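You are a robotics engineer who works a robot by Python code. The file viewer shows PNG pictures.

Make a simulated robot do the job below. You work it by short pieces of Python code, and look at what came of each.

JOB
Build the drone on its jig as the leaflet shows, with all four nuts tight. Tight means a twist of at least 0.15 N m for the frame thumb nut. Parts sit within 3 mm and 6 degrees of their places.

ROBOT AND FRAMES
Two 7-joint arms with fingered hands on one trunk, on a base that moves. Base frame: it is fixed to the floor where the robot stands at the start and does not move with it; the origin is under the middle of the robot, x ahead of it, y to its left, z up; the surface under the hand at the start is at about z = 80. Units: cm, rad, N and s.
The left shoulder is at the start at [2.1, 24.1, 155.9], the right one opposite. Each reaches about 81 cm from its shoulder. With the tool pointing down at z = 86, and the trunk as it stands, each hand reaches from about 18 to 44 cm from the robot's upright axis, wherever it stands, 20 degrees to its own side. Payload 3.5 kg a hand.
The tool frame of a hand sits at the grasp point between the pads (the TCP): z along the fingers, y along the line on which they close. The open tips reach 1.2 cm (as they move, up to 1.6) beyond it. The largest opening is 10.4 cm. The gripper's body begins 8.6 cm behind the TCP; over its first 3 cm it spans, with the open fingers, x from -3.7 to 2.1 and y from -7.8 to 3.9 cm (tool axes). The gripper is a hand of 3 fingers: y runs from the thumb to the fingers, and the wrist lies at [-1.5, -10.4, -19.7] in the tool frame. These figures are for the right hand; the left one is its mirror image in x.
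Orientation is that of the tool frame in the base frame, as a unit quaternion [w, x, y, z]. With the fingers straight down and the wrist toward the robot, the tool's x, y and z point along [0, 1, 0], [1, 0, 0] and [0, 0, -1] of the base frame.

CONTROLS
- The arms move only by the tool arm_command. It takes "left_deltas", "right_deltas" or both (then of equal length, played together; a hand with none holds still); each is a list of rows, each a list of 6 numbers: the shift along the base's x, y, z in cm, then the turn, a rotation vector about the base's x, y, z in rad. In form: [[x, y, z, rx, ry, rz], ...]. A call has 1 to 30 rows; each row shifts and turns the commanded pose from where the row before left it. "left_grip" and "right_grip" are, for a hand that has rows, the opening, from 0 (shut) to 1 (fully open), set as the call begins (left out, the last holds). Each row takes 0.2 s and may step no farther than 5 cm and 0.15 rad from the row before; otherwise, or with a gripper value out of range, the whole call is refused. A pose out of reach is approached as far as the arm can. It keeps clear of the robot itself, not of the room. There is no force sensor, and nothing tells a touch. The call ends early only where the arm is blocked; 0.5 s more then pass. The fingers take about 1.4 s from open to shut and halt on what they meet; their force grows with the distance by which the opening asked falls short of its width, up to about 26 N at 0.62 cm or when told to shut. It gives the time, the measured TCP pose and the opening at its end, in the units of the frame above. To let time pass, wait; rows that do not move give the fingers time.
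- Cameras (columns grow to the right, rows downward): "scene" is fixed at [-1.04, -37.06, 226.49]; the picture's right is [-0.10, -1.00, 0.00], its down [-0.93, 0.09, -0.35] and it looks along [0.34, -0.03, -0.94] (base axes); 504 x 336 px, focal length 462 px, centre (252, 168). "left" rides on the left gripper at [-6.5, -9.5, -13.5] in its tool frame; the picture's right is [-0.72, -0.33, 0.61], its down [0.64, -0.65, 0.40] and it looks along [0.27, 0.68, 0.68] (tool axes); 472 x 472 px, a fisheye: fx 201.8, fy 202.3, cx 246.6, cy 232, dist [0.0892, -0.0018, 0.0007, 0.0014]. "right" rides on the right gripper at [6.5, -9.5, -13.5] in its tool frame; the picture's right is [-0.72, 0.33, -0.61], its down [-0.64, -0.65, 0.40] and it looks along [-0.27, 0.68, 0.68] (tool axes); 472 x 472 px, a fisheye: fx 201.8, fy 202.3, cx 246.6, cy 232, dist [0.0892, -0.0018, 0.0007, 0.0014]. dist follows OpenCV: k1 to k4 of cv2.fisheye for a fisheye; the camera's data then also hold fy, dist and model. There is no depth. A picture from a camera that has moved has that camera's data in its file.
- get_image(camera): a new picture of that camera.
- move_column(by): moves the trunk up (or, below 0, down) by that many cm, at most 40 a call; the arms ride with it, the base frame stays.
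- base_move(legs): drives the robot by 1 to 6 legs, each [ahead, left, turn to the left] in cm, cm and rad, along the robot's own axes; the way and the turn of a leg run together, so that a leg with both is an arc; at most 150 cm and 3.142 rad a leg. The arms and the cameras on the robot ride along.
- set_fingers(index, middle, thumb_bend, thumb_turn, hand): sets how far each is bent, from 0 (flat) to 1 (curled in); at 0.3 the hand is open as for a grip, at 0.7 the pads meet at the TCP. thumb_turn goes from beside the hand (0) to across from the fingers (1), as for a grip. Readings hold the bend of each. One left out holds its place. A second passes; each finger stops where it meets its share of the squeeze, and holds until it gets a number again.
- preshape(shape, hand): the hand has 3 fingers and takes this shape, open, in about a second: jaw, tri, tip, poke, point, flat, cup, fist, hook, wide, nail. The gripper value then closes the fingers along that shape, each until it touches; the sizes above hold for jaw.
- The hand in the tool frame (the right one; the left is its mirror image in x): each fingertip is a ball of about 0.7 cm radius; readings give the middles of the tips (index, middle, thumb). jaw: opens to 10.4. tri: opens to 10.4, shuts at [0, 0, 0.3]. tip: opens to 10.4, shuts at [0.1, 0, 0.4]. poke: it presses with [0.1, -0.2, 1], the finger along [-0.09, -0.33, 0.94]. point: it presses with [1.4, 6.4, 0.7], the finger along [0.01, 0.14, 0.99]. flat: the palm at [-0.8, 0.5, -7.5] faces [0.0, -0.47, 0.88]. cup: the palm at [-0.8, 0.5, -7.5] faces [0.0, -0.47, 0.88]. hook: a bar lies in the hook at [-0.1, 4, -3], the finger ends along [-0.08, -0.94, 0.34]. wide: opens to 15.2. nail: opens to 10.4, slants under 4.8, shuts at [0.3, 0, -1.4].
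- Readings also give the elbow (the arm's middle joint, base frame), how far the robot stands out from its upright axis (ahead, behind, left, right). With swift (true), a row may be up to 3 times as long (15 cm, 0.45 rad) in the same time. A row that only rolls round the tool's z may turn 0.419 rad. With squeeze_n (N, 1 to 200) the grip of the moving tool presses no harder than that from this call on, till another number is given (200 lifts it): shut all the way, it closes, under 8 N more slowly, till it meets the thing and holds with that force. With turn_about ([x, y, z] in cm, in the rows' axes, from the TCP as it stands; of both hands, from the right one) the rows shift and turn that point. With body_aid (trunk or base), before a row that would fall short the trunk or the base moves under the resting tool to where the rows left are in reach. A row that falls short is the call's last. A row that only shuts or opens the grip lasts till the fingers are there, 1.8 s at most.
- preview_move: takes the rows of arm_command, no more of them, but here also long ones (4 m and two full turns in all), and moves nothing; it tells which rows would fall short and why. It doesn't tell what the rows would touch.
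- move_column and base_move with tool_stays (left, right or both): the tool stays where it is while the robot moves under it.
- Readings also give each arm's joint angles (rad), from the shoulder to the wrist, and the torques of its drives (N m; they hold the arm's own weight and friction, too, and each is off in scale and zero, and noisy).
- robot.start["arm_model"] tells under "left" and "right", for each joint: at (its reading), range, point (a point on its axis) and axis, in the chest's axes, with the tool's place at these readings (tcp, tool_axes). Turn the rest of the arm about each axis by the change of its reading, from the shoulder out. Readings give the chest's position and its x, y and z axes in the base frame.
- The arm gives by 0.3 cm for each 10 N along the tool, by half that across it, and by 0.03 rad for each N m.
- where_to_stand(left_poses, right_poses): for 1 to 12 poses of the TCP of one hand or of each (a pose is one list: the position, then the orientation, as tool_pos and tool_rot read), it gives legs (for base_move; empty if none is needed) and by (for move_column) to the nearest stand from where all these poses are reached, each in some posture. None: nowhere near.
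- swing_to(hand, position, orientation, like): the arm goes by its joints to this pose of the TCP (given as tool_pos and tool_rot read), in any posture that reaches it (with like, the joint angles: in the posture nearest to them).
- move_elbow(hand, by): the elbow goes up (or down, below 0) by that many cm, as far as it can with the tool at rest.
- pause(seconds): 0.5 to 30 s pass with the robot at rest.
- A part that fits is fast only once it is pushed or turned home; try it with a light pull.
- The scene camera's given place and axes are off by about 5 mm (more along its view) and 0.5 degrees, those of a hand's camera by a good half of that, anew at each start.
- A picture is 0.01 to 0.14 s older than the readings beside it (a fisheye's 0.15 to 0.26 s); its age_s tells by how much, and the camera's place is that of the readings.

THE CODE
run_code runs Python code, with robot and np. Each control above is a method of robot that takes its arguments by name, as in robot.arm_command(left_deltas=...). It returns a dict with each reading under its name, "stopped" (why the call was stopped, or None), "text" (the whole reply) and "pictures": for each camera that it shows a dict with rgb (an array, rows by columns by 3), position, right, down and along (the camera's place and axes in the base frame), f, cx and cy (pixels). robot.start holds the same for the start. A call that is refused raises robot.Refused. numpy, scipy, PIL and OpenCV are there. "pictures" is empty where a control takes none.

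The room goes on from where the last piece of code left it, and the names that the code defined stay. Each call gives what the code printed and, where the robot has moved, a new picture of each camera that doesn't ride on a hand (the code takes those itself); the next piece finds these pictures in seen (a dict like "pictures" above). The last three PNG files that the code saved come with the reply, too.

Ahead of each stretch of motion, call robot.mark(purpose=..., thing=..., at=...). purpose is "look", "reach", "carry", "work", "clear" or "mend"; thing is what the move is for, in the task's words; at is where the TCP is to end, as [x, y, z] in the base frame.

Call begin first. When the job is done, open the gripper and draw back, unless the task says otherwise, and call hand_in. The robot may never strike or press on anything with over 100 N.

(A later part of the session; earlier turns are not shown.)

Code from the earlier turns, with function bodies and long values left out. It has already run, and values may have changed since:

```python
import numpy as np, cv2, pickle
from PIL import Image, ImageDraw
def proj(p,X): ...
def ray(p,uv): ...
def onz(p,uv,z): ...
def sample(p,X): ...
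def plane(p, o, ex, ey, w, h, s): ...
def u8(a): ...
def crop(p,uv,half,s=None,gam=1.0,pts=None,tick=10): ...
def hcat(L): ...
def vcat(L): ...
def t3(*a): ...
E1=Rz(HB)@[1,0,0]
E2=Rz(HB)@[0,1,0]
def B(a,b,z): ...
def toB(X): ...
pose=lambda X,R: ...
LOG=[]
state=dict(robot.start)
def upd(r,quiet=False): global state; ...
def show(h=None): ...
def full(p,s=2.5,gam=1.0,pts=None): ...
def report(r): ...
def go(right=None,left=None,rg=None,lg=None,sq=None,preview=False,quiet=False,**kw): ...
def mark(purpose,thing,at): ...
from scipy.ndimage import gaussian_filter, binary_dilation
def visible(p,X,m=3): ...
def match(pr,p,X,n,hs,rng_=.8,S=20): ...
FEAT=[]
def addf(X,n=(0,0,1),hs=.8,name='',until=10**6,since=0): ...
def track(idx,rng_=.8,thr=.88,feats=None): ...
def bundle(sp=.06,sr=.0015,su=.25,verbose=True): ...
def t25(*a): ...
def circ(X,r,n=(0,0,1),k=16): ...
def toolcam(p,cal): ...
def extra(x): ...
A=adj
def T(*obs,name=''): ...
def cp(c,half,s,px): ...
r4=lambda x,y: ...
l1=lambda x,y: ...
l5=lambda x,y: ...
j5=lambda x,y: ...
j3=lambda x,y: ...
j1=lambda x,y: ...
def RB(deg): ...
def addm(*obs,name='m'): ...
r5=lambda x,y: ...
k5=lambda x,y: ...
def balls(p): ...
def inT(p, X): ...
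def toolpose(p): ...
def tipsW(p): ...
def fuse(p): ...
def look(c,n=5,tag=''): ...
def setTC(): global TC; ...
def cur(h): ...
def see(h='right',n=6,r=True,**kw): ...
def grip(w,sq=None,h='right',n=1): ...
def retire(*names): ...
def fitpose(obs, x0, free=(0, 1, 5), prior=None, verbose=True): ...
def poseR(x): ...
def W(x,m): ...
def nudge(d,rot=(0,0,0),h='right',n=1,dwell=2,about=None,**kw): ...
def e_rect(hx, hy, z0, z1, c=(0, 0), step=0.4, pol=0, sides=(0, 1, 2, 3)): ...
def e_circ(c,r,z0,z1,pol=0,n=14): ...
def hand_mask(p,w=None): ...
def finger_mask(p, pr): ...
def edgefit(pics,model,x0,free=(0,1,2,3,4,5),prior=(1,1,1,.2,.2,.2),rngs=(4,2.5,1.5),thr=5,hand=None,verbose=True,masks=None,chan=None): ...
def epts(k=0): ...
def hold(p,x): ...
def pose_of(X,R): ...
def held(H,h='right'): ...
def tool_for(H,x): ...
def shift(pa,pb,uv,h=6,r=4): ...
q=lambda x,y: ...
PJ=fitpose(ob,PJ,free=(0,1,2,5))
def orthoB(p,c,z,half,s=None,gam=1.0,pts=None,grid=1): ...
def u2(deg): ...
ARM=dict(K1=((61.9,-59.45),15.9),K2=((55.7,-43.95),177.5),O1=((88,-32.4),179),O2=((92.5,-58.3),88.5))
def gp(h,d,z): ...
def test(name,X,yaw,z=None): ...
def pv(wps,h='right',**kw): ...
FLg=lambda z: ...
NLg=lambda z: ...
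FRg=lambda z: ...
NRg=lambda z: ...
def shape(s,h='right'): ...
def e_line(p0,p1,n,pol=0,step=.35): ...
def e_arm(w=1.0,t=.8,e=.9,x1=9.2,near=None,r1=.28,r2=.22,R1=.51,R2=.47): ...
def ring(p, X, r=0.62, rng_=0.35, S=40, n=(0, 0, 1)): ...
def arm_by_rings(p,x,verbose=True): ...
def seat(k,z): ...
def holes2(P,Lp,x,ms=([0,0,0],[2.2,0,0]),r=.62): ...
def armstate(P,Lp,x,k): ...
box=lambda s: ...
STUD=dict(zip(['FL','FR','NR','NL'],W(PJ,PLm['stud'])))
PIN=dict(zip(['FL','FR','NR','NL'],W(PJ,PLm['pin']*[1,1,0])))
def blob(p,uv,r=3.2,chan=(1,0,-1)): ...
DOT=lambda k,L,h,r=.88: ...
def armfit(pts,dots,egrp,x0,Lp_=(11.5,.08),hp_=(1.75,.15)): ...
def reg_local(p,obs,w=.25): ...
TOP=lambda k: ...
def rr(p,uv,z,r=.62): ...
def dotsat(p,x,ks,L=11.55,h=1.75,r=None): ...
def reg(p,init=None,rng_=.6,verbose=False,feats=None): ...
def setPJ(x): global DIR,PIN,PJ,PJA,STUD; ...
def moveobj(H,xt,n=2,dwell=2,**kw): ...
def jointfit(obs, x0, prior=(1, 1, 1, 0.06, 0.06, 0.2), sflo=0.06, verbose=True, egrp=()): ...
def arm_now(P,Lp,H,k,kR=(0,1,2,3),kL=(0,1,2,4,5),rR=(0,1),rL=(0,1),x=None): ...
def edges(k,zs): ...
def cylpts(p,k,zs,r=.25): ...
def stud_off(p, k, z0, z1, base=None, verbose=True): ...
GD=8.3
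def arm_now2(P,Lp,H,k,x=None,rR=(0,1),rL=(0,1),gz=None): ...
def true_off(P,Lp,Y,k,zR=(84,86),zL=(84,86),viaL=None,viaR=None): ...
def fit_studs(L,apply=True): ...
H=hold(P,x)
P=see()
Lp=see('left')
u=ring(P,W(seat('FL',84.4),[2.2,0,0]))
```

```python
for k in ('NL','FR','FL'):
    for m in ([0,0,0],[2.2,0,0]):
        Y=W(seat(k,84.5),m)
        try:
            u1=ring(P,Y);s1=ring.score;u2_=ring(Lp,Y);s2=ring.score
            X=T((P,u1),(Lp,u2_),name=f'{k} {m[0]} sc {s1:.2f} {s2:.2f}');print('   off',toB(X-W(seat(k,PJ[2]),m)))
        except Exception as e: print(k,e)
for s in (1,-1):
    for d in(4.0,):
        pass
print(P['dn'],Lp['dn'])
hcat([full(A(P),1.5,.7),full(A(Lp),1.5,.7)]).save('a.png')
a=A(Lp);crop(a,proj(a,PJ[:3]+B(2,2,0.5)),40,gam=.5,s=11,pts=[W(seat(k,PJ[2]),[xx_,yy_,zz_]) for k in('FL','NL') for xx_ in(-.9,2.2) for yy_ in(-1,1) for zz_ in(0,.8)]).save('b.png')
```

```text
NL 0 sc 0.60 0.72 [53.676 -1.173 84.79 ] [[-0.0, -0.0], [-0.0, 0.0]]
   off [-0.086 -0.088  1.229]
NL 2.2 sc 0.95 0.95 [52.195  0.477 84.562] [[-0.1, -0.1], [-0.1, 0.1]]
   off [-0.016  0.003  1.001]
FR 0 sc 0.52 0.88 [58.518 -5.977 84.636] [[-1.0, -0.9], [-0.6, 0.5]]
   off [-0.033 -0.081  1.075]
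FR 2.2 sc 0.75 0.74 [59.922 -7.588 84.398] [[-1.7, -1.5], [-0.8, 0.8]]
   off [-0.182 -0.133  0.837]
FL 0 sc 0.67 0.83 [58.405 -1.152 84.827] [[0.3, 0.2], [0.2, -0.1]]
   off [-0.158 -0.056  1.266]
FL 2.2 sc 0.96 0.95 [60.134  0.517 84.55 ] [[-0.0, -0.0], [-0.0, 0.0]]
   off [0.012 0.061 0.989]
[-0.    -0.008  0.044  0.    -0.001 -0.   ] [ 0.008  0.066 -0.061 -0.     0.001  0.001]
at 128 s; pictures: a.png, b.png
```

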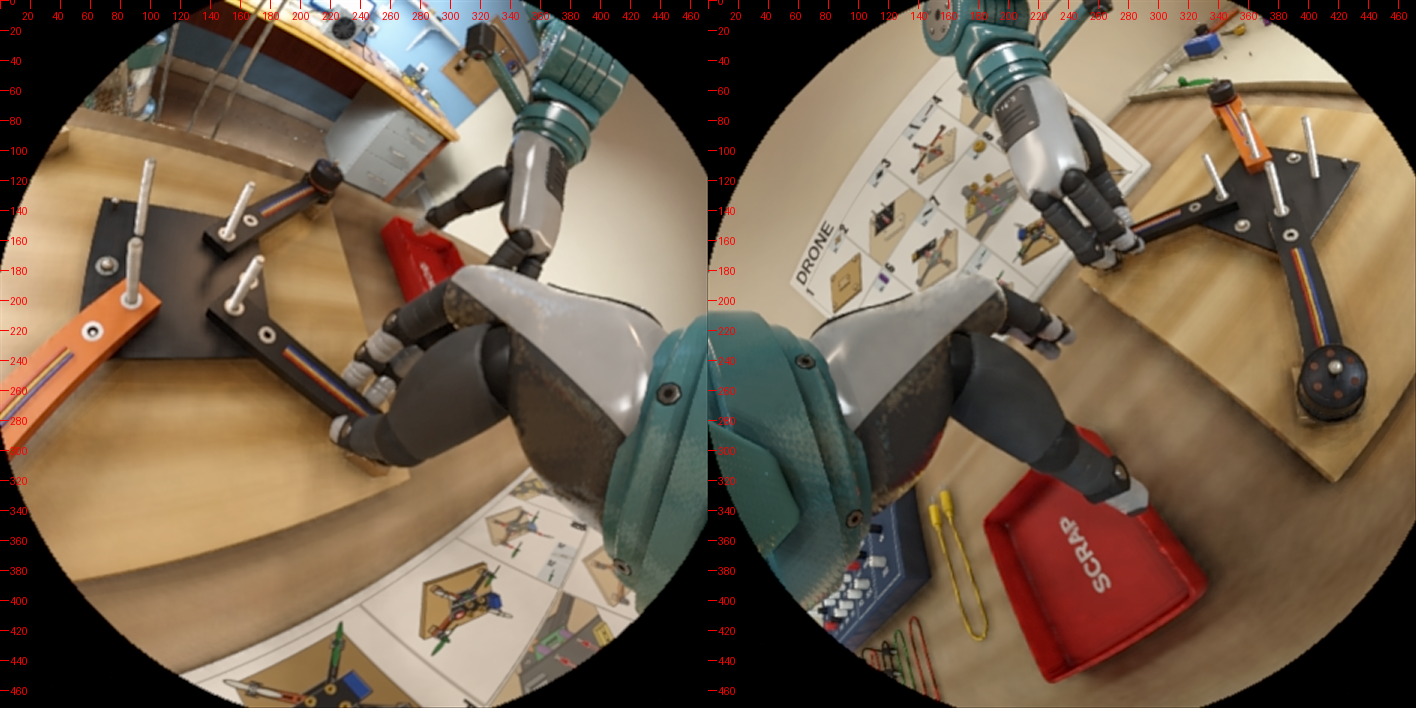

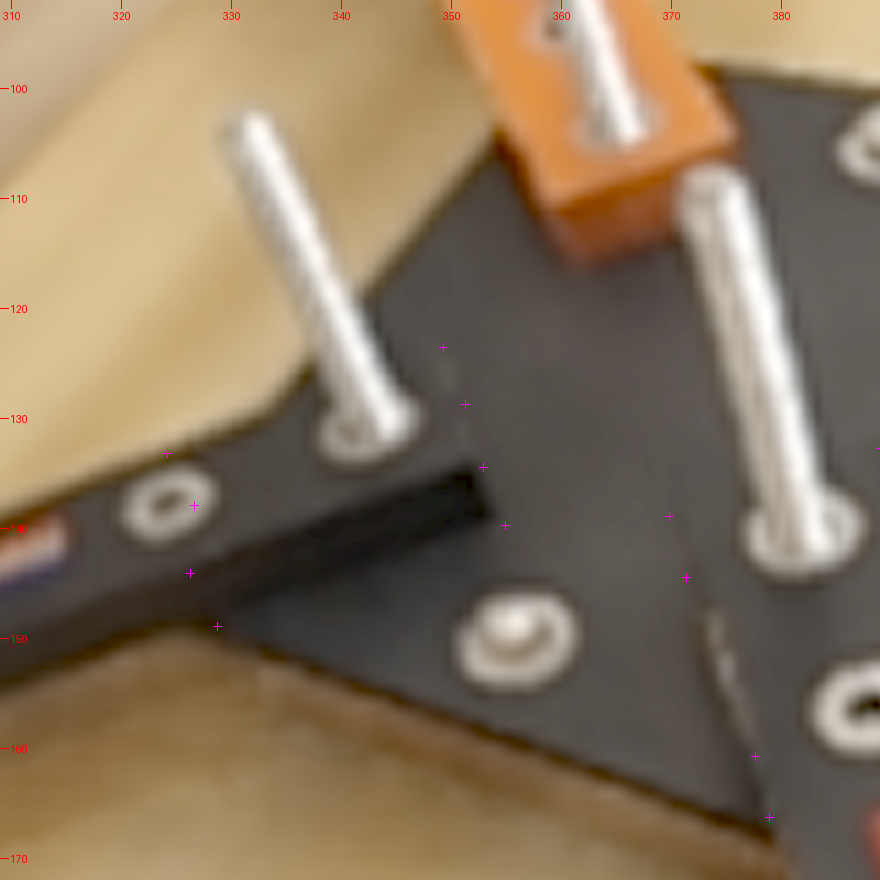

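```python
u1=rr(P,(70,176),83.56);u2_=rr(Lp,(390.5,105.5),83.56);X=T((P,u1),(Lp,u2_),name='jig ring R')
for k in STUD:
    Y=TOP(k);print(k,proj(A(P),Y).round(1),proj(A(Lp),Y).round(1))
a=A(P);b=A(Lp)
hcat([crop(a,proj(a,PJ[:3]+B(0,-1,1)),75,gam=.6,s=5,pts=[TOP(k) for k in STUD]+[W(seat(k,PJ[2]),[xx_,yy_,zz_]) for k in('FL','NL','FR') for xx_ in(-.9,2.2) for yy_ in(-1,1) for zz_ in(0,.8)]),crop(b,proj(b,PJ[:3]+B(0,0,1.5)),55,gam=.6,s=6.8,pts=[TOP(k) for k in STUD]+[W(seat(k,PJ[2]),[xx_,yy_,zz_]) for k in('FL','NL','FR') for xx_ in(-.9,2.2) for yy_ in(-1,1) for zz_ in(0,.8)])]).save('a.png')
```

```text
jig ring R [56.046 -7.334 83.83 ] [[-0.1, -0.1], [-0.1, 0.1]]
FL [172.6 172.9] [330.9 103.4]
FR [ 89.8 161.7] [355.   75.8]
NR [ 99.6 107. ] [397.5  77.8]
NL [166.6 122.9] [373.7 109. ]
at 128 s; pictures: a.png
```

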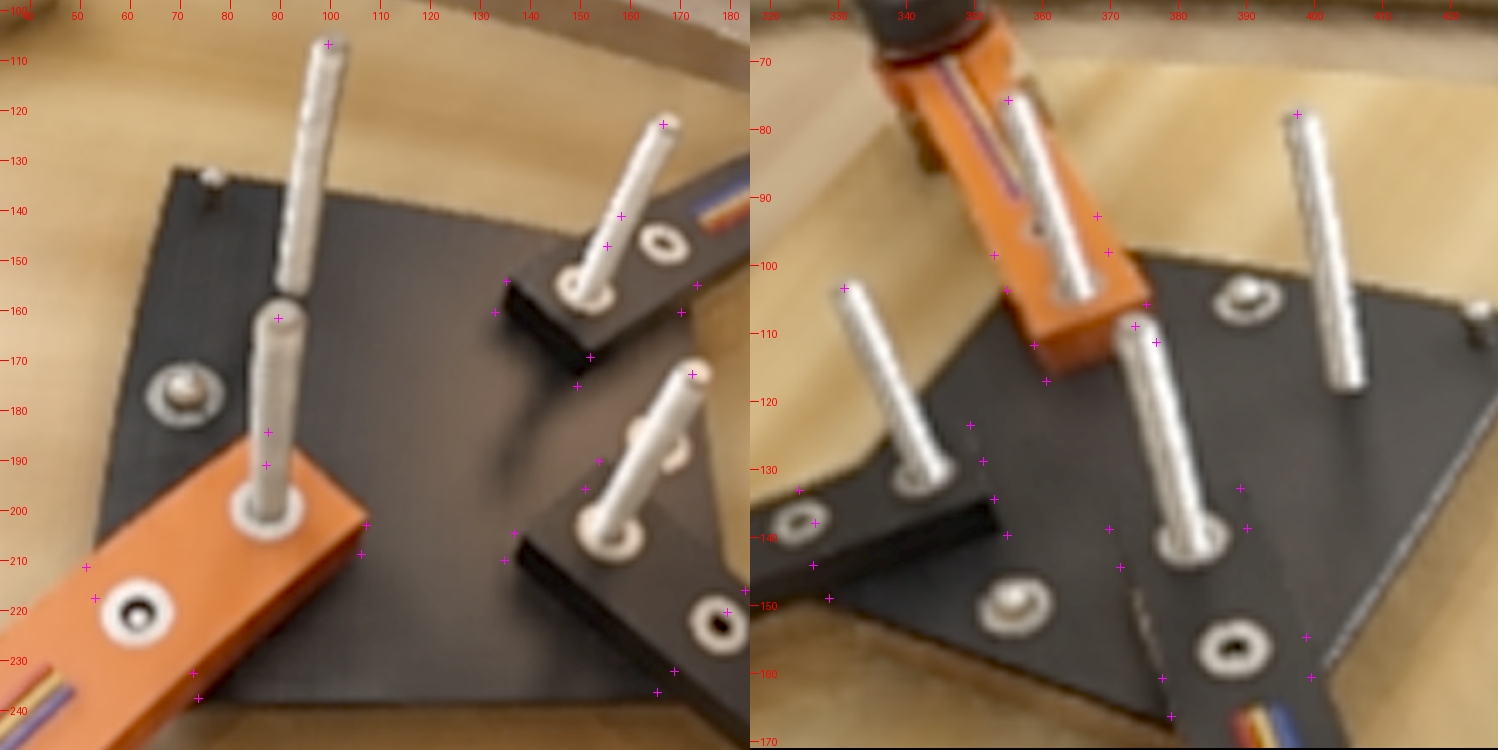

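```python
tgt=B(92.5,-52,81)
L=[]
for p in LOG:
    if p['cam']=='scene':continue
    a=A(p)
    if visible(a,np.array([tgt])): L.append((np.linalg.norm(a['position']-tgt),p['i'],p['cam'],toB(a['position']).round(0)))
L.sort(key=lambda t:t[0]);print(L[:8])
hcat([full(A(LOG[L[0][1]]),1.7,.8),orthoB(LOG[L[0][1]],(88,-52),80.6,14,s=28,gam=.8,grid=2)]).save('a.png')
```

```text
[(np.float64(23.76094400283749), 52, 'right', array([ 74., -47.,  95.])), (np.float64(25.514534884267537), 53, 'right', array([ 74., -47.,  98.])), (np.float64(26.6093515673606), 51, 'right', array([ 73., -47.,  98.])), (np.float64(32.644931244857446), 37, 'right', array([ 85., -23.,  95.])), (np.float64(34.02608564700578), 38, 'right', array([ 85., -23.,  97.])), (np.float64(34.48879855578759), 36, 'right', array([ 86., -23.,  98.])), (np.float64(41.572853420556335), 25, 'right', array([ 58., -36.,  97.])), (np.float64(41.57534706858977), 24, 'right', array([ 58., -36.,  97.]))]
at 128 s; pictures: a.png
```

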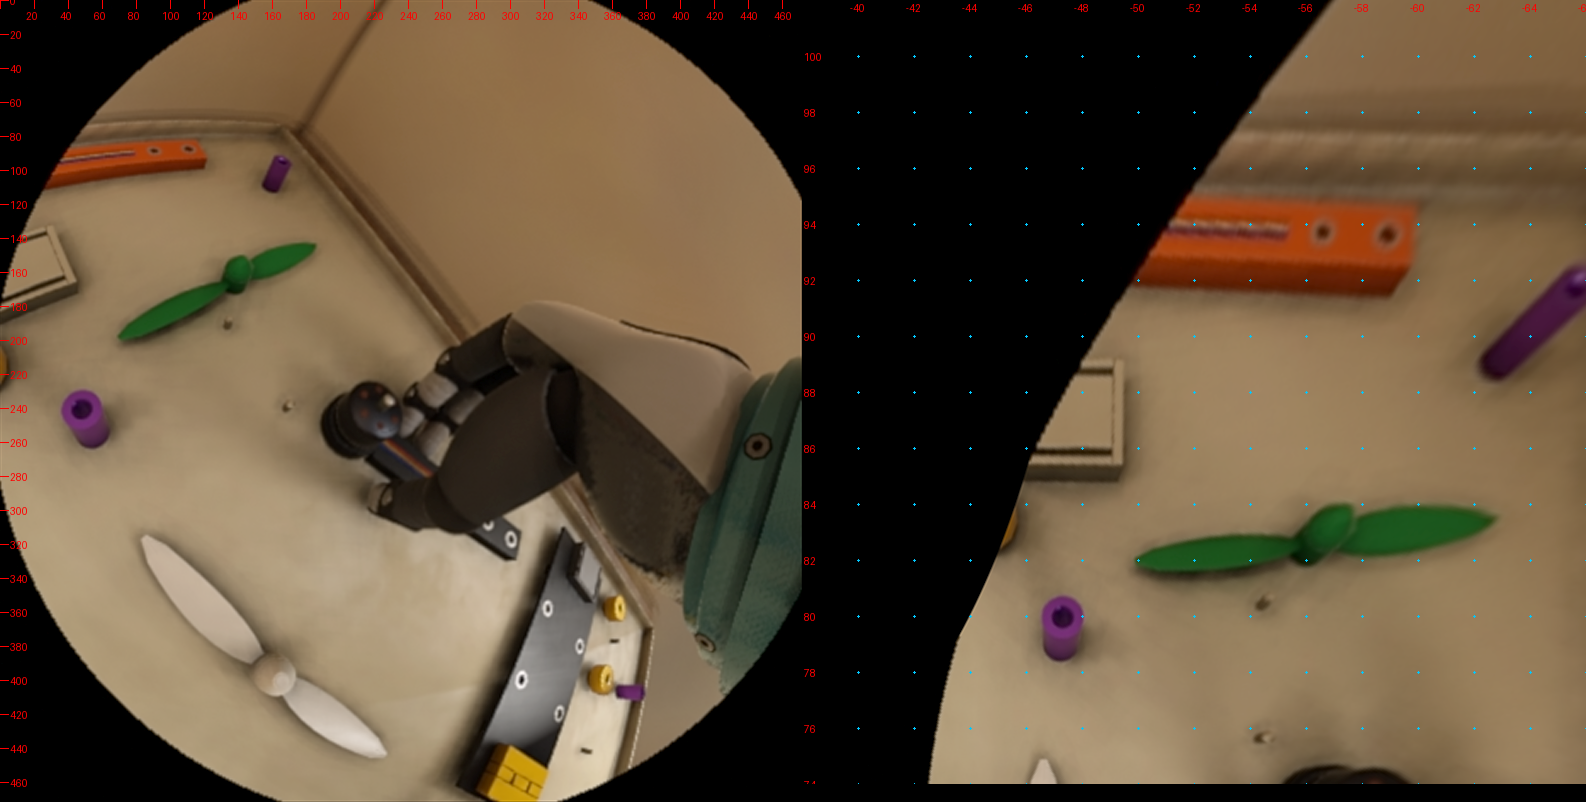

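```python
c=B(98,-72,88)
L=[p for p in LOG if p['cam']!='scene' and visible(A(p),np.array([c,c+[0,0,5]]))]
print([(p['i'],toB(A(p)['position']).round(0).tolist()) for p in L])
pts=[B(98,-72,z) for z in (80,84,88,92,96,100)]
hcat([crop(A(LOG[i]),proj(A(LOG[i]),c),60,s=4.2,pts=pts) for i in (52,37,25)]).save('a.png')
hcat([full(A(LOG[i]),1.6,.8) for i in (37,25)]).save('b.png')
```

```text
[(4, [55.0, -38.0, 124.0]), (6, [53.0, -33.0, 118.0]), (7, [53.0, -33.0, 118.0]), (36, [86.0, -23.0, 98.0]), (37, [85.0, -23.0, 95.0]), (38, [85.0, -23.0, 97.0]), (51, [73.0, -47.0, 98.0]), (53, [74.0, -47.0, 98.0])]
at 128 s; pictures: a.png, b.png
```

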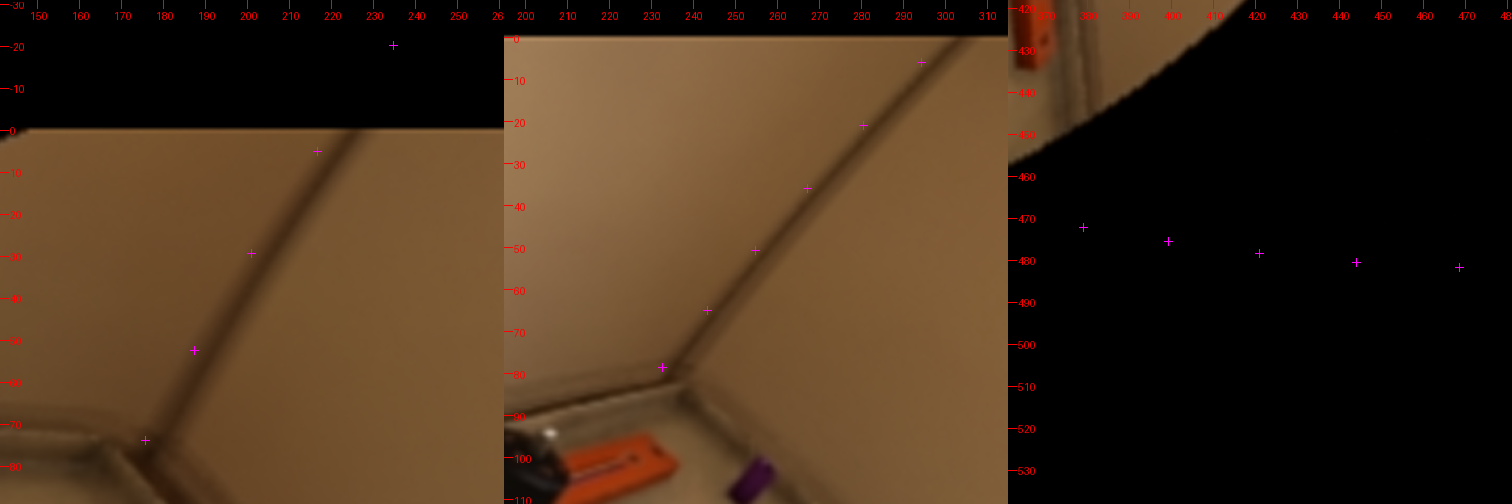

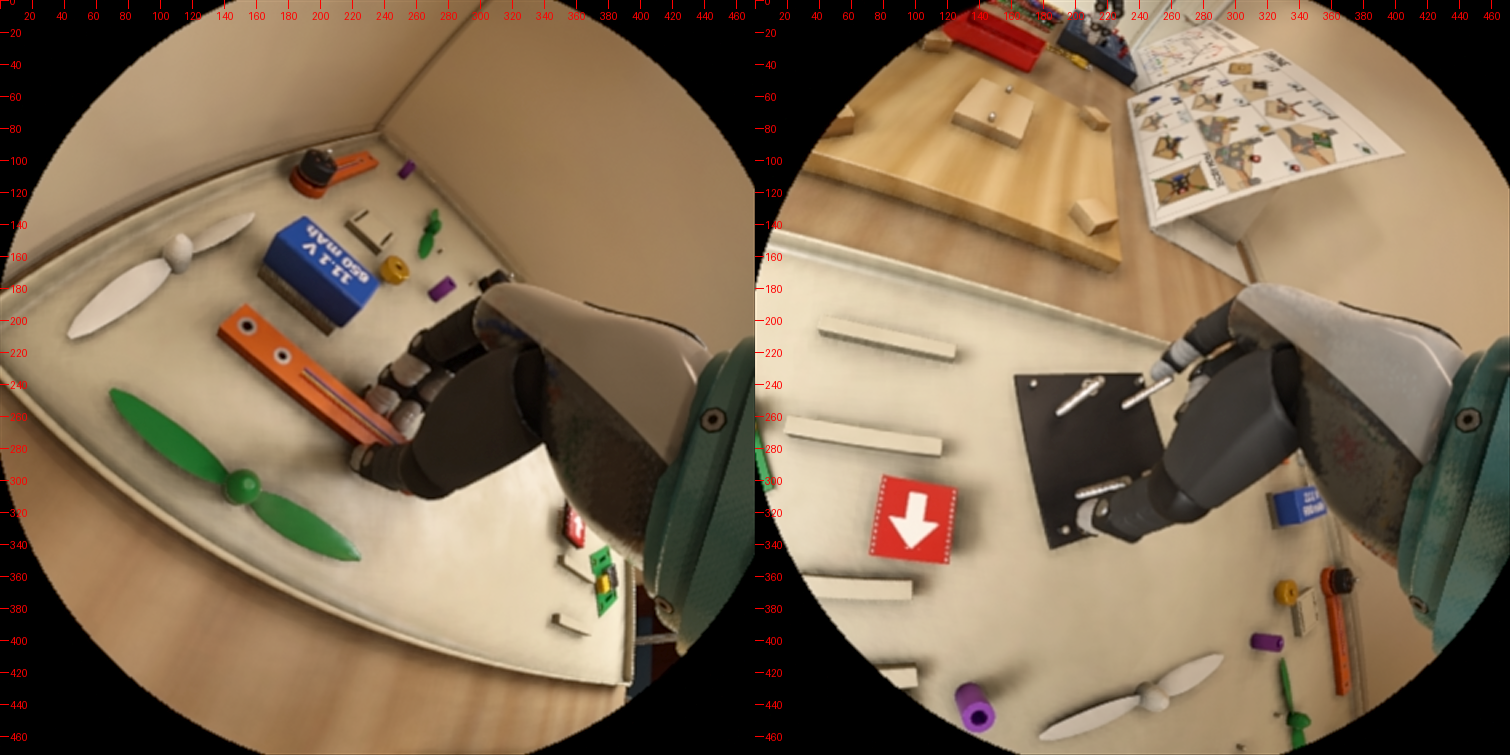

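```python
def darkline(p,v,u0,hw=7):
    im=gaussian_filter(p['rgb'].mean(2),1.0);r=im[v,u0-hw:u0+hw+1];r=r-np.polyval(np.polyfit([0,len(r)-1],[r[0],r[-1]],1),np.arange(len(r)));j=r[1:-1].argmin()+1
    return u0-hw+j+.5*(r[j-1]-r[j+1])/(r[j-1]-2*r[j]+r[j+1])
rows=[];rhs=[]
for i,pts in((52,[(187,63),(203,37),(222,7)]),(37,[(250,60),(267,40),(294,10)])):
    a=A(LOG[i])
    for u,v in pts:
        u=darkline(LOG[i],v,u);d=toB(ray(a,(u,v)));c=toB(a['position']);n=np.array([-d[1],d[0]])/np.hypot(*d[:2]);rows.append(n);rhs.append(n@c[:2]);print(i,u,np.degrees(np.arctan2(d[1],d[0])))
print(np.linalg.lstsq(np.array(rows),np.array(rhs),rcond=None)[0])
# side views of right hand in left pictures
out=[]
for p in LOG:
    if p['cam']!='left':continue
    prev=[q_ for q_ in LOG[max(0,p['i']-2):p['i']+2] if q_['cam']=='right']
    if not prev:continue
    pr=min(prev,key=lambda q_:abs(q_['i']-p['i']+.1));X,R=toolpose(pr);d=R.T@(A(p)['position']-X)
    out.append((p['i'],pr['i'],d.round(0).tolist(),round(pr['tips'][0][1],1)))
print(out)
```

```text
52 185.64776206041984 -46.9767644005285
52 200.87748954555312 -46.96461610730257
52 220.55787706364043 -46.974127760617925
37 249.89727703859856 -76.10337089548298
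37 266.68195776539415 -76.11005773669878
37 294.04216683644495 -76.14147136693636
[ 97.634 -72.453]
[(1, 2, [35.0, -16.0, -11.0], np.float64(5.8)), (3, 2, [18.0, -6.0, -11.0], np.float64(5.8)), (5, 4, [52.0, -2.0, -10.0], np.float64(5.8)), (8, 7, [48.0, 19.0, 3.0], np.float64(5.8)), (9, 7, [32.0, 14.0, 1.0], np.float64(5.8)), (10, 11, [54.0, -1.0, -9.0], np.float64(5.8)), (14, 13, [39.0, 30.0, -16.0], np.float64(4.9)), (17, 16, [39.0, 31.0, -16.0], np.float64(4.9)), (21, 20, [19.0, 4.0, -15.0], np.float64(3.7)), (29, 28, [19.0, 4.0, -15.0], np.float64(4.2)), (31, 30, [19.0, 4.0, -16.0], np.float64(4.2)), (33, 32, [19.0, 5.0, -16.0], np.float64(4.2)), (35, 34, [19.0, 5.0, -11.0], np.float64(5.2)), (40, 39, [31.0, 4.0, -14.0], np.float64(1.4)), (42, 41, [31.0, 4.0, -14.0], np.float64(1.4)), (44, 43, [31.0, 4.0, -15.0], np.float64(1.4)), (46, 45, [31.0, 4.0, -18.0], np.float64(1.4)), (48, 47, [31.0, 4.0, -19.0], np.float64(1.4)), (50, 49, [31.0, 5.0, -13.0], np.float64(2.5)), (55, 54, [7.0, 4.0, -14.0], np.float64(1.1)), (56, 57, [7.0, 2.0, -10.0], np.float64(1.1)), (59, 58, [7.0, 1.0, -10.0], np.float64(1.1)), (61, 60, [7.0, 1.0, -12.0], np.float64(1.1)), (63, 62, [8.0, 1.0, -9.0], np.float64(1.1)), (65, 64, [7.0, 1.0, -11.0], np.float64(1.1)), (67, 66, [7.0, 1.0, -14.0], np.float64(1.1)), (69, 68, [7.0, 2.0, -15.0], np.float64(1.1)), (71, 70, [7.0, 1.0, -8.0], np.float64(2.4)), (79, 78, [10.0, 19.0, -9.0], np.float64(1.4)), (81, 80, [10.0, 19.0, -10.0], np.float64(1.4)), (83, 82, [9.0, 19.0, -11.0], np.float64(1.4)), (85, 84, [10.0, 19.0, -14.0], np.float64(1.4)), (87, 86, [10.0, 19.0, -15.0], np.float64(1.4)), (89, 88, [10.0, 19.0, -15.0], np.float64(1.4))]
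at 128 s; pictures: none, as the robot has not moved
```

```python
def prof(il,ir,x=0.85):
    X,R=toolpose(LOG[ir]);s=40
    im=u8(plane(A(LOG[il]),X+R@[x,-9,-16],R[:,1],R[:,2],18,19,s));I=Image.fromarray(u8(255*(im/255.)**.7));d=ImageDraw.Draw(I)
    for y in range(-9,9):
        d.text(((y+9)*s,2),str(y),fill=(255,0,0))
        for z in range(-16,3):d.ellipse([(y+9)*s-1,(z+16)*s-1,(y+9)*s+1,(z+16)*s+1],fill=(0,200,255))
    for z in range(-16,3):d.text((2,(z+16)*s),str(z),fill=(255,0,0))
    return I
hcat([prof(40,39),prof(50,49)]).save('a.png')
```

```text
at 128 s; pictures: a.png
```

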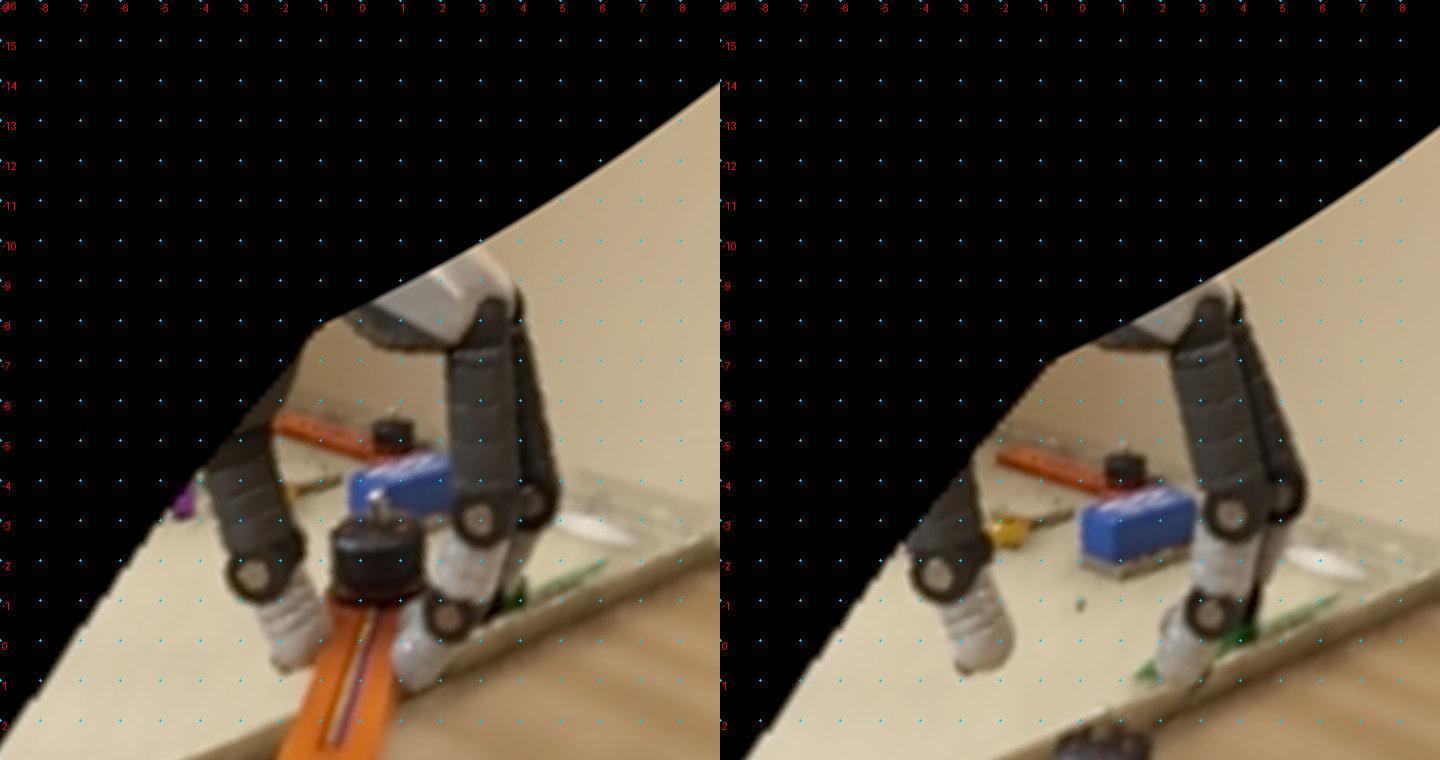

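```python
X0,R0_=cur('right')
pv([(X0+[0,0,7],R0_),(B(70,-25,96),RB(67)),(B(84,-50,96),RB(-1)),(B(90.6,-50.5,88),RB(-1)),(B(91.5,-50.5,81.3),RB(-1))])
print(robot.where_to_stand(right_poses=[pose(B(91.5,-50.5,81.3),RB(-1)),pose(NRg(89),RB(135)),pose(NRg(84.5),RB(135))])['text'])
print(toB(NRg(85)),GD)
for nm,X,y in (('O2',B(91.5,-50.5,81.3),-1),('NR',NRg(84.6),135),('NR',NRg(89),135)):test(nm,X,y)
```

```text
right hand would fall short: row 5 (row 5: the arm is stretched; short by 3.7 cm and 0.0 rad; the last pose is in reach with the trunk moved by -15.0 cm; with body_aid the robot looks for a place from which the rows are in reach)
legs: []
by: -20.0
[ 47.869 -11.74   85.   ] 8.3
O2 -1 err 2.1 [ 0.9  0.8 -0.9  0.3  1.6 -0.5 -0.3] [ 56. -44. 114.]
NR 135 err 0.0 [ 0.3  0.6 -0.7  1.9  1.2 -1.4 -1.1] [ 46. -44. 104.]
NR 135 err 0.0 [ 0.4  0.7 -0.7  2.   1.3 -1.4 -1. ] [ 48. -44. 105.]
at 128 s; pictures: scene
```

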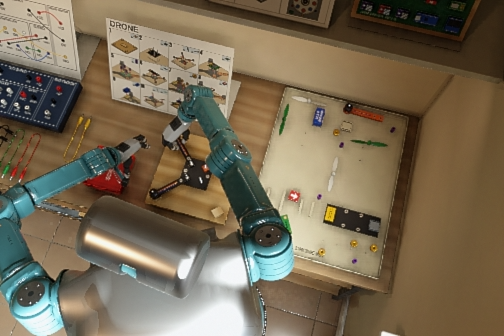

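```python
X0,R0_=cur('right')
mark('clear','black arm, front left',X0+[0,0,8])
r=upd(robot.arm_command(right_deltas=[[0.]*6]*2+[[0,0,1.2,0,0,0],[0,0,2.5,0,0,0]],right_grip=6.6/10.4));report(r)
mark('reach','second orange arm',B(90.6,-50.6,81.3))
go(right=[(X0+B(-1,-2,10),R0_),(B(70,-25,98),RB(67)),(B(87,-50.6,99),RB(-1))],v=4.5,w=.14,dwell=0)
r=upd(robot.move_column(by=-10,tool_stays='left'));report(r);show()
print({k:v for k,v in state.items() if 'stand' in k or 'out' in k})
P=see();full(A(P),2.2,.8).save('a.png')
```

```text
right B [ 86.969 -50.765  98.93 ] rot/down [ 0.2  0.  -0.9] w 6.73 elbow [ 48.9 -55.3 117.2] q [0.358, 1.189, -0.061, 1.237, 0.988, -1.035, 0.262]
t 134.6 chest [ 17.1 -13.5 127.6] [8.36, -19.46, 0.132]
left B [54.668 15.886 86.51 ] rot/down [ -0.    0.2 -12. ] w 10.34 elbow [ 23.1  36.3 110.6] q [1.466, 0.688, -1.63, 1.915, 0.899, -0.904, 0.714]
right B [ 87.191 -50.84   89.02 ] rot/down [ 0.  -0.2 -0.9] w 6.73 elbow [ 48.8 -55.3 106.4] q [0.201, 1.164, 0.201, 1.344, 0.962, -1.075, 0.25]
t 136.7 chest [ 19.4 -12.2 117.7] [8.36, -19.46, 0.132]
{'stands out': [57.0, 24.0, 47.1, 71.2], 'left hand out of reach, approached as far as the arm can': 'row 1', "left joints allow a turn about the tool's z of": [0.175, -2.618], "right joints allow a turn about the tool's z of": [1.571, -0.873]}
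reg 90 3 med 0.29 [-0.1    0.132  0.074] [0.031 0.007 0.251]
at 137 s; pictures: scene, a.png
```

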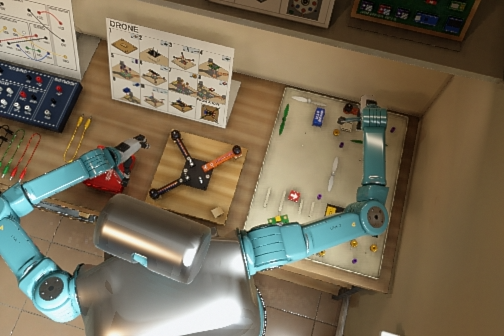

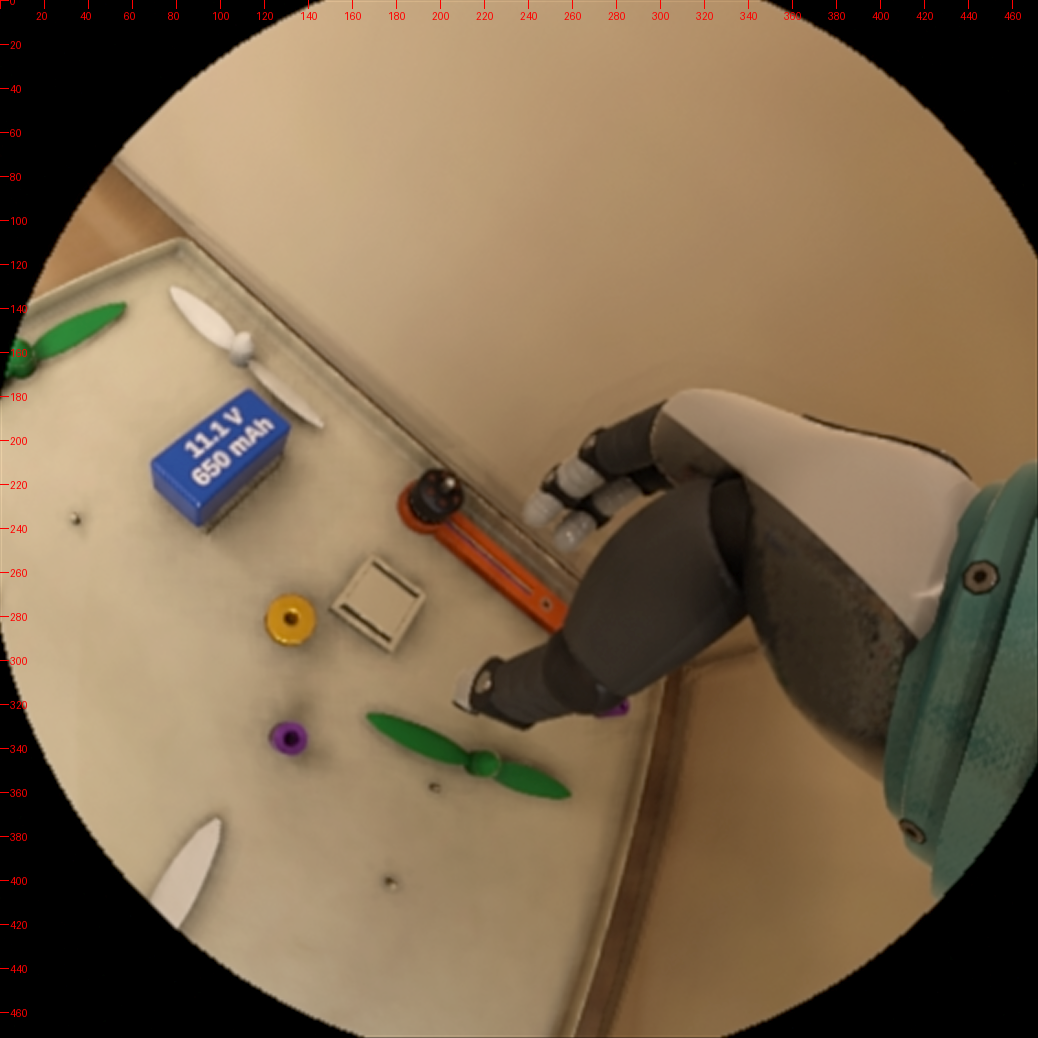

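```python
print(P['dn'],P.get('age_s'));print(state['right_fingertips'])
P90=P
hcat([orthoB(P,(90,-51),81.25,10,s=38,gam=.8),orthoB(LOG[52],(90,-51),81.25,10,s=38,gam=.8)]).save('a.png')
hcat([orthoB(P,(90,-51),80.45,10,s=38,gam=.8),orthoB(LOG[38],(90,-51),81.25,10,s=38,gam=.8)]).save('b.png')
```

```text
[-0.1    0.132  0.074  0.001  0.     0.004] 0.246
[[0.93, 4.04, 0.42], [-0.82, 3.98, 0.29], [-0.07, -4.08, 0.31]]
at 137 s; pictures: a.png, b.png
```

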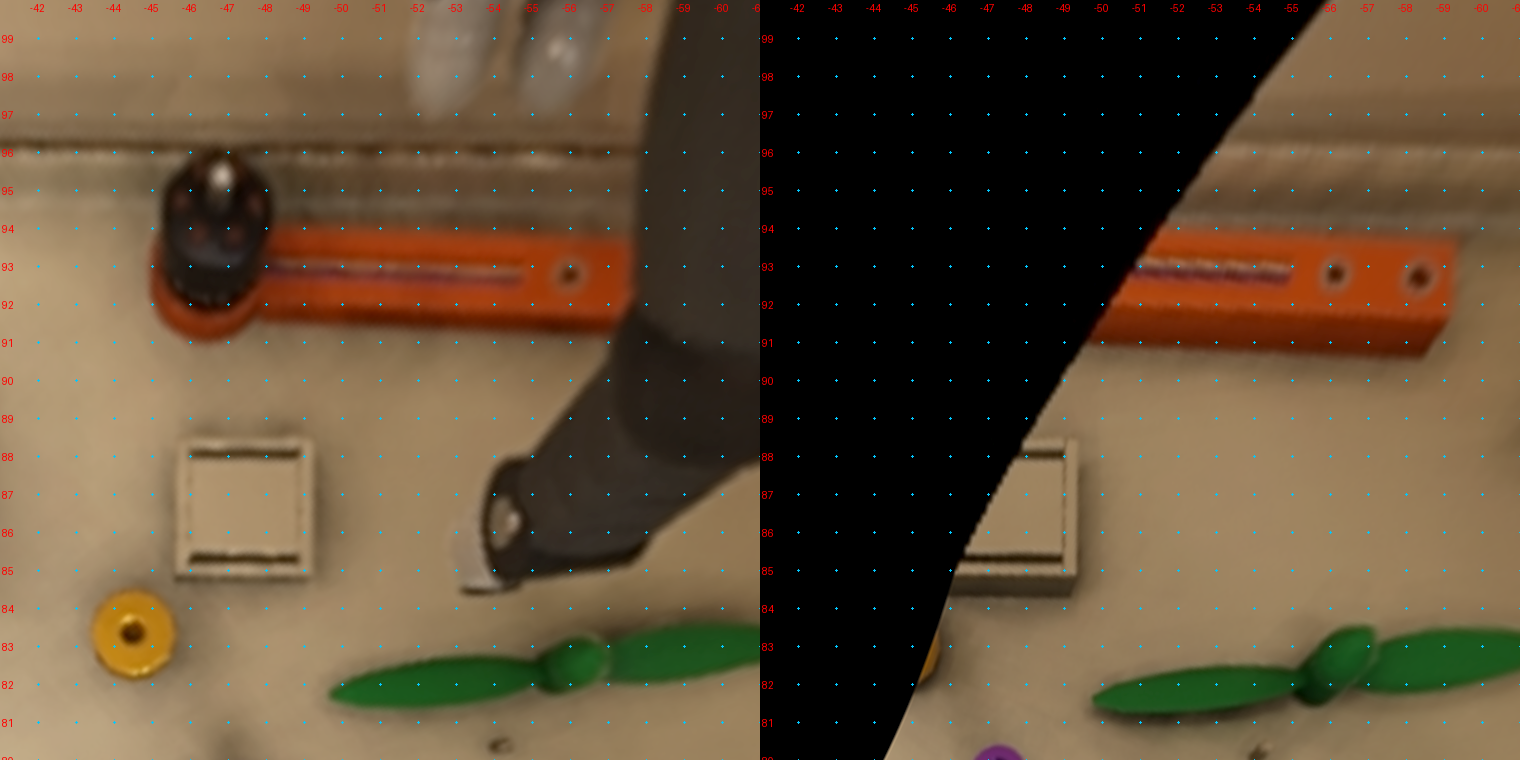

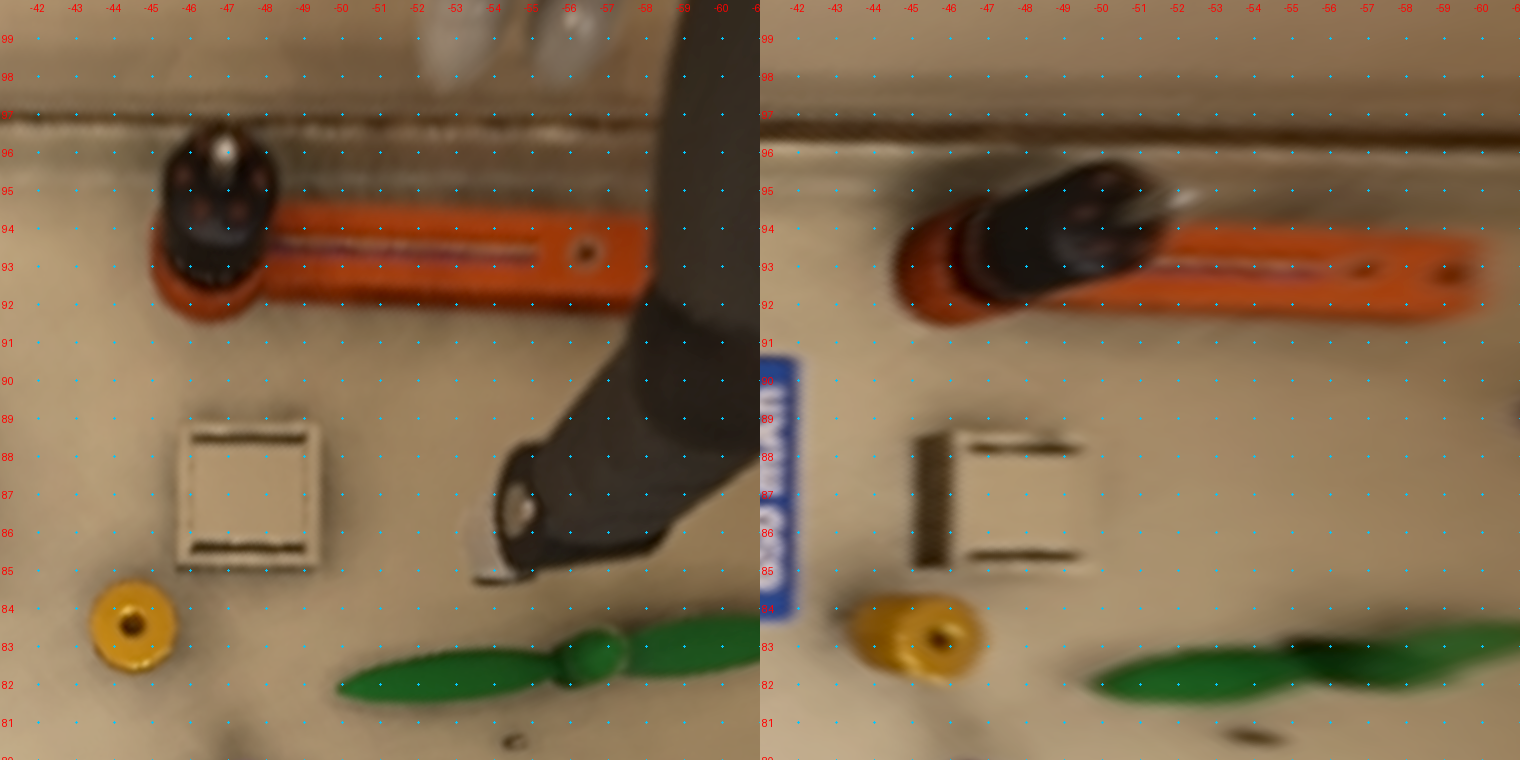

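```python
ims=[]
for i,(b0,b1) in ((90,(-49,-51.5)),(52,(-55,-59)),(38,(-53,-59)),(37,(-53,-59))):
    a=A(LOG[i]);aa=np.arange(92,100,.02);bb=np.linspace(b0,b1,30)
    X=aa[:,None,None]*E1+bb[None,:,None]*E2+np.array([0,0,81.25]);V=sample(a,X).mean(1)
    c=toB(a['position']);print(i,c)
    g=V.mean(1);G=np.gradient(gaussian_filter(g,3))
    pk=[(round(aa[j],2),round(G[j]*50)) for j in range(2,len(aa)-2) if abs(G[j])>=abs(G[j-1]) and abs(G[j])>abs(G[j+1]) and abs(G[j])*50>12];print([(float(x),y) for x,y in pk])
    # side view: paint each ray in the a-z plane
    S=120;ag,zg=np.meshgrid(np.arange(93,98.5,1/S),np.arange(83,79.8,-1/S));a0=c[0]+(ag-c[0])*(c[2]-81.25)/(c[2]-zg)
    im=np.stack([np.interp(a0,aa,V[:,k]) for k in range(3)],-1);I=Image.fromarray(u8((im-40)*1.7));d=ImageDraw.Draw(I)
    for x in np.arange(93,98.5,.5):
        d.text(((x-93)*S,0),'%g'%x,fill=(255,0,0))
        for z in np.arange(80,83,.5):d.ellipse([(x-93)*S-1,(83-z)*S-1,(x-93)*S+1,(83-z)*S+1],fill=(0,200,255));d.text((0,(83-z)*S),'%g'%z,fill=(255,0,0))
    ims.append(I)
vcat([hcat(ims[:2]),hcat(ims[2:])]).save('a.png')
hcat([crop(A(P),(85,125),30,s=12),crop(A(LOG[25]),(20,160),30,s=12)]).save('b.png')
```

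```text
90 [ 77.887 -44.616 101.928]
[(92.08, 40), (92.66, -57), (92.92, 73), (93.16, -70), (93.44, 40), (94.02, -40), (94.46, 48), (94.82, -50), (95.62, 64), (95.96, -106), (96.28, 84), (96.86, 34), (98.06, 26), (98.54, 17)]
52 [ 73.709 -46.822  94.589]
[(92.58, -32), (92.94, 33), (93.74, -26), (94.06, 18), (94.38, -50), (95.22, 39), (95.8, 47), (96.18, -99), (96.68, 29), (97.56, 28), (98.98, -17), (99.2, -16), (99.44, -16), (99.66, -17), (99.84, -16)]
38 [ 85.443 -23.061  97.447]
[(92.08, 16), (92.68, -35), (92.96, 37), (93.22, -29), (94.08, -30), (94.9, 22), (95.68, 61), (96.08, -177), (96.64, 96), (97.9, 32)]
37 [ 85.446 -23.137  94.523]
[(92.52, -36), (92.82, 37), (93.08, -15), (94.44, 20), (95.06, -14), (95.52, 57), (95.9, -176), (96.32, 102), (97.6, 27)]
at 137 s; pictures: a.png, b.png
```

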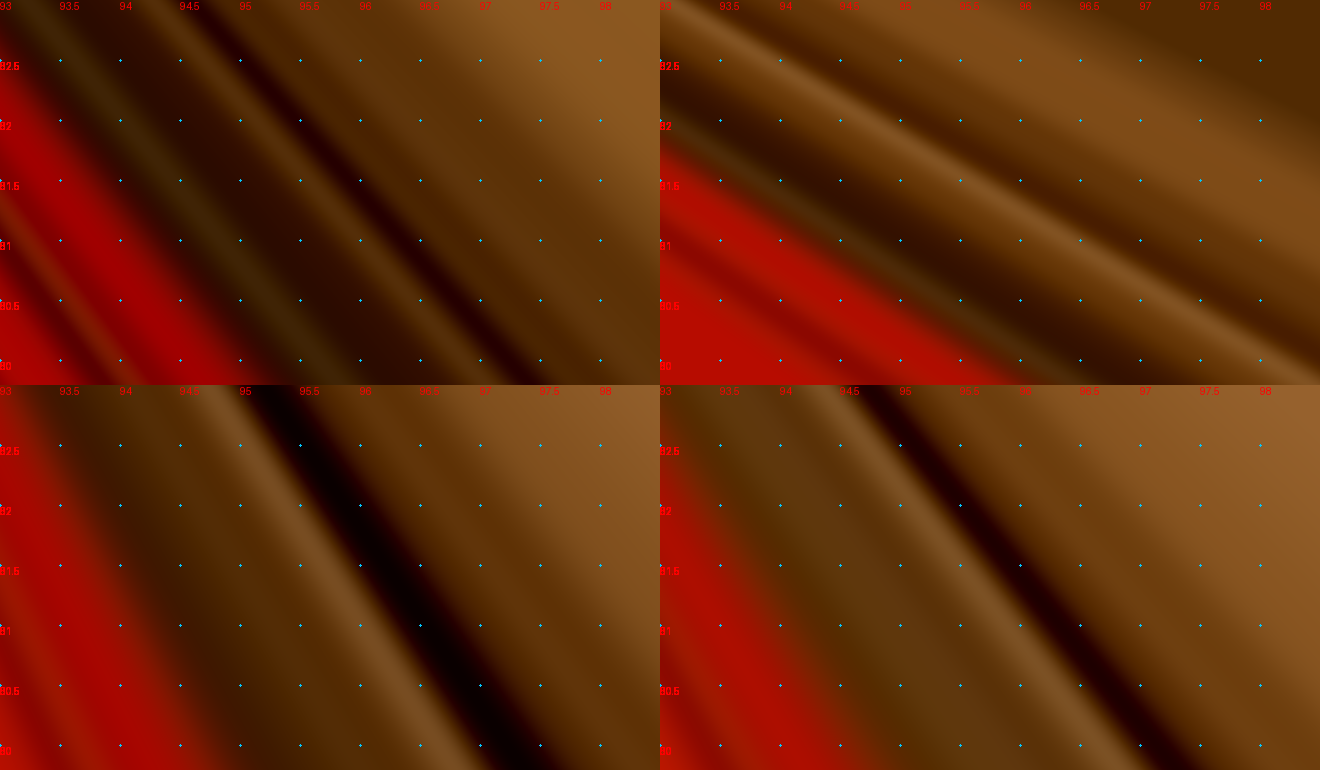

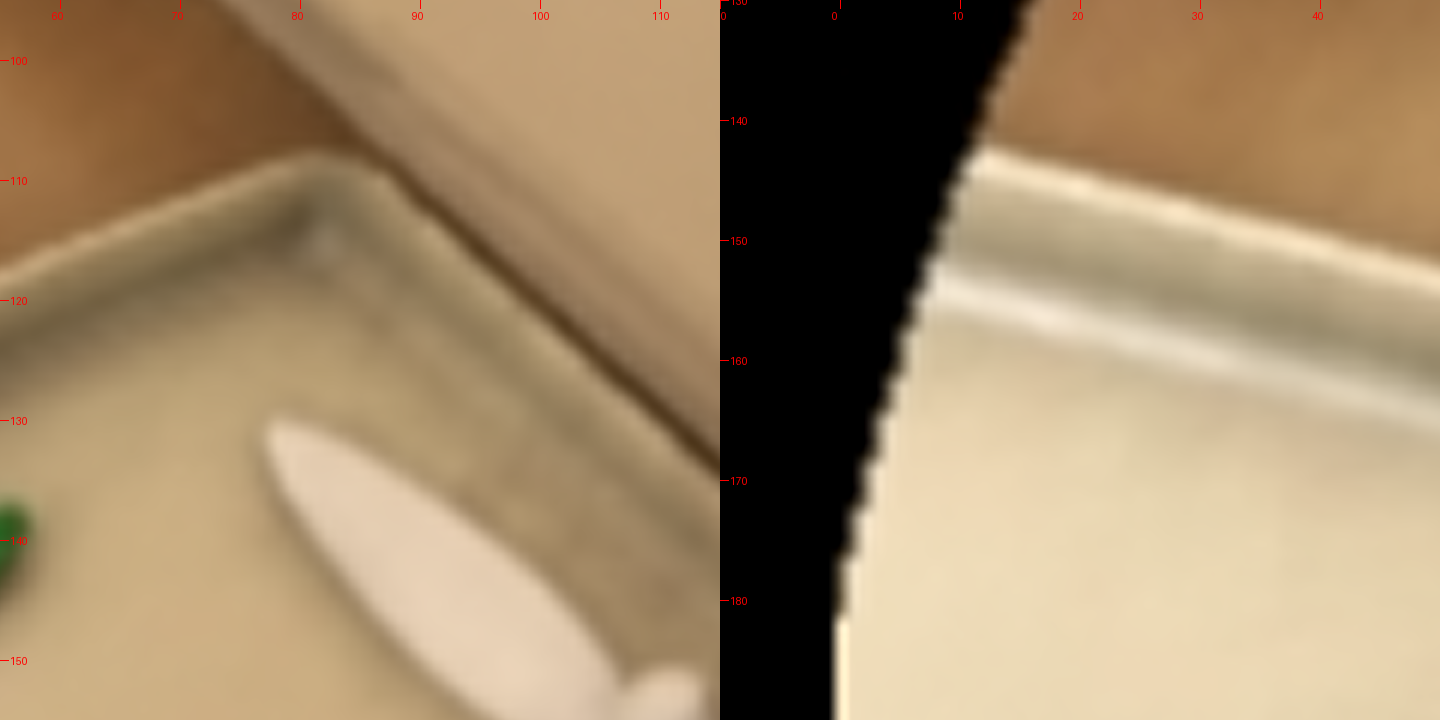

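```python
go(right=[(B(90.2,-50.35,86),RB(-1.3)),(B(90.5,-50.35,83.0),RB(-1.3))],v=2.5,blend=1.5)
P=see();X,R=toolpose(P);print(toB(X),P['dn'])
u=ring(P,B(92.78,-56.05,81.25));print('ring',toB(onz(A(P),u,81.25)),ring.score)
print([toB(X+R@t).round(2) for t in P['tips']])
hcat([crop(A(P),(240,260),80,s=4.6,gam=.7,pts=[np.r_[(X+R@t)[:2],81.25] for t in P['tips']]),orthoB(P,(91,-51),81.25,8,s=46,gam=.7,pts=[np.r_[(X+R@t)[:2],81.25] for t in P['tips']])]).save('a.png')
```

```text
right B [ 90.689 -50.494  82.81 ] rot/down [ 0.1 -0.1 -1.7] w 6.73 elbow [ 52.3 -50.9 103.6] q [0.513, 1.021, -0.035, 1.028, 0.878, -0.951, 0.108]
t 138.3 chest [ 19.4 -12.3 117.7] [8.36, -19.46, 0.132]
few features 1
[ 90.627 -50.421  82.773] [0. 0. 0. 0. 0. 0.]
ring [ 92.58  -56.364  81.25 ] 0.26427215337753296
[array([ 94.69, -49.61,  82.36]), array([ 94.58, -51.35,  82.49]), array([ 86.55, -50.37,  82.46])]
at 138 s; pictures: scene, a.png
```

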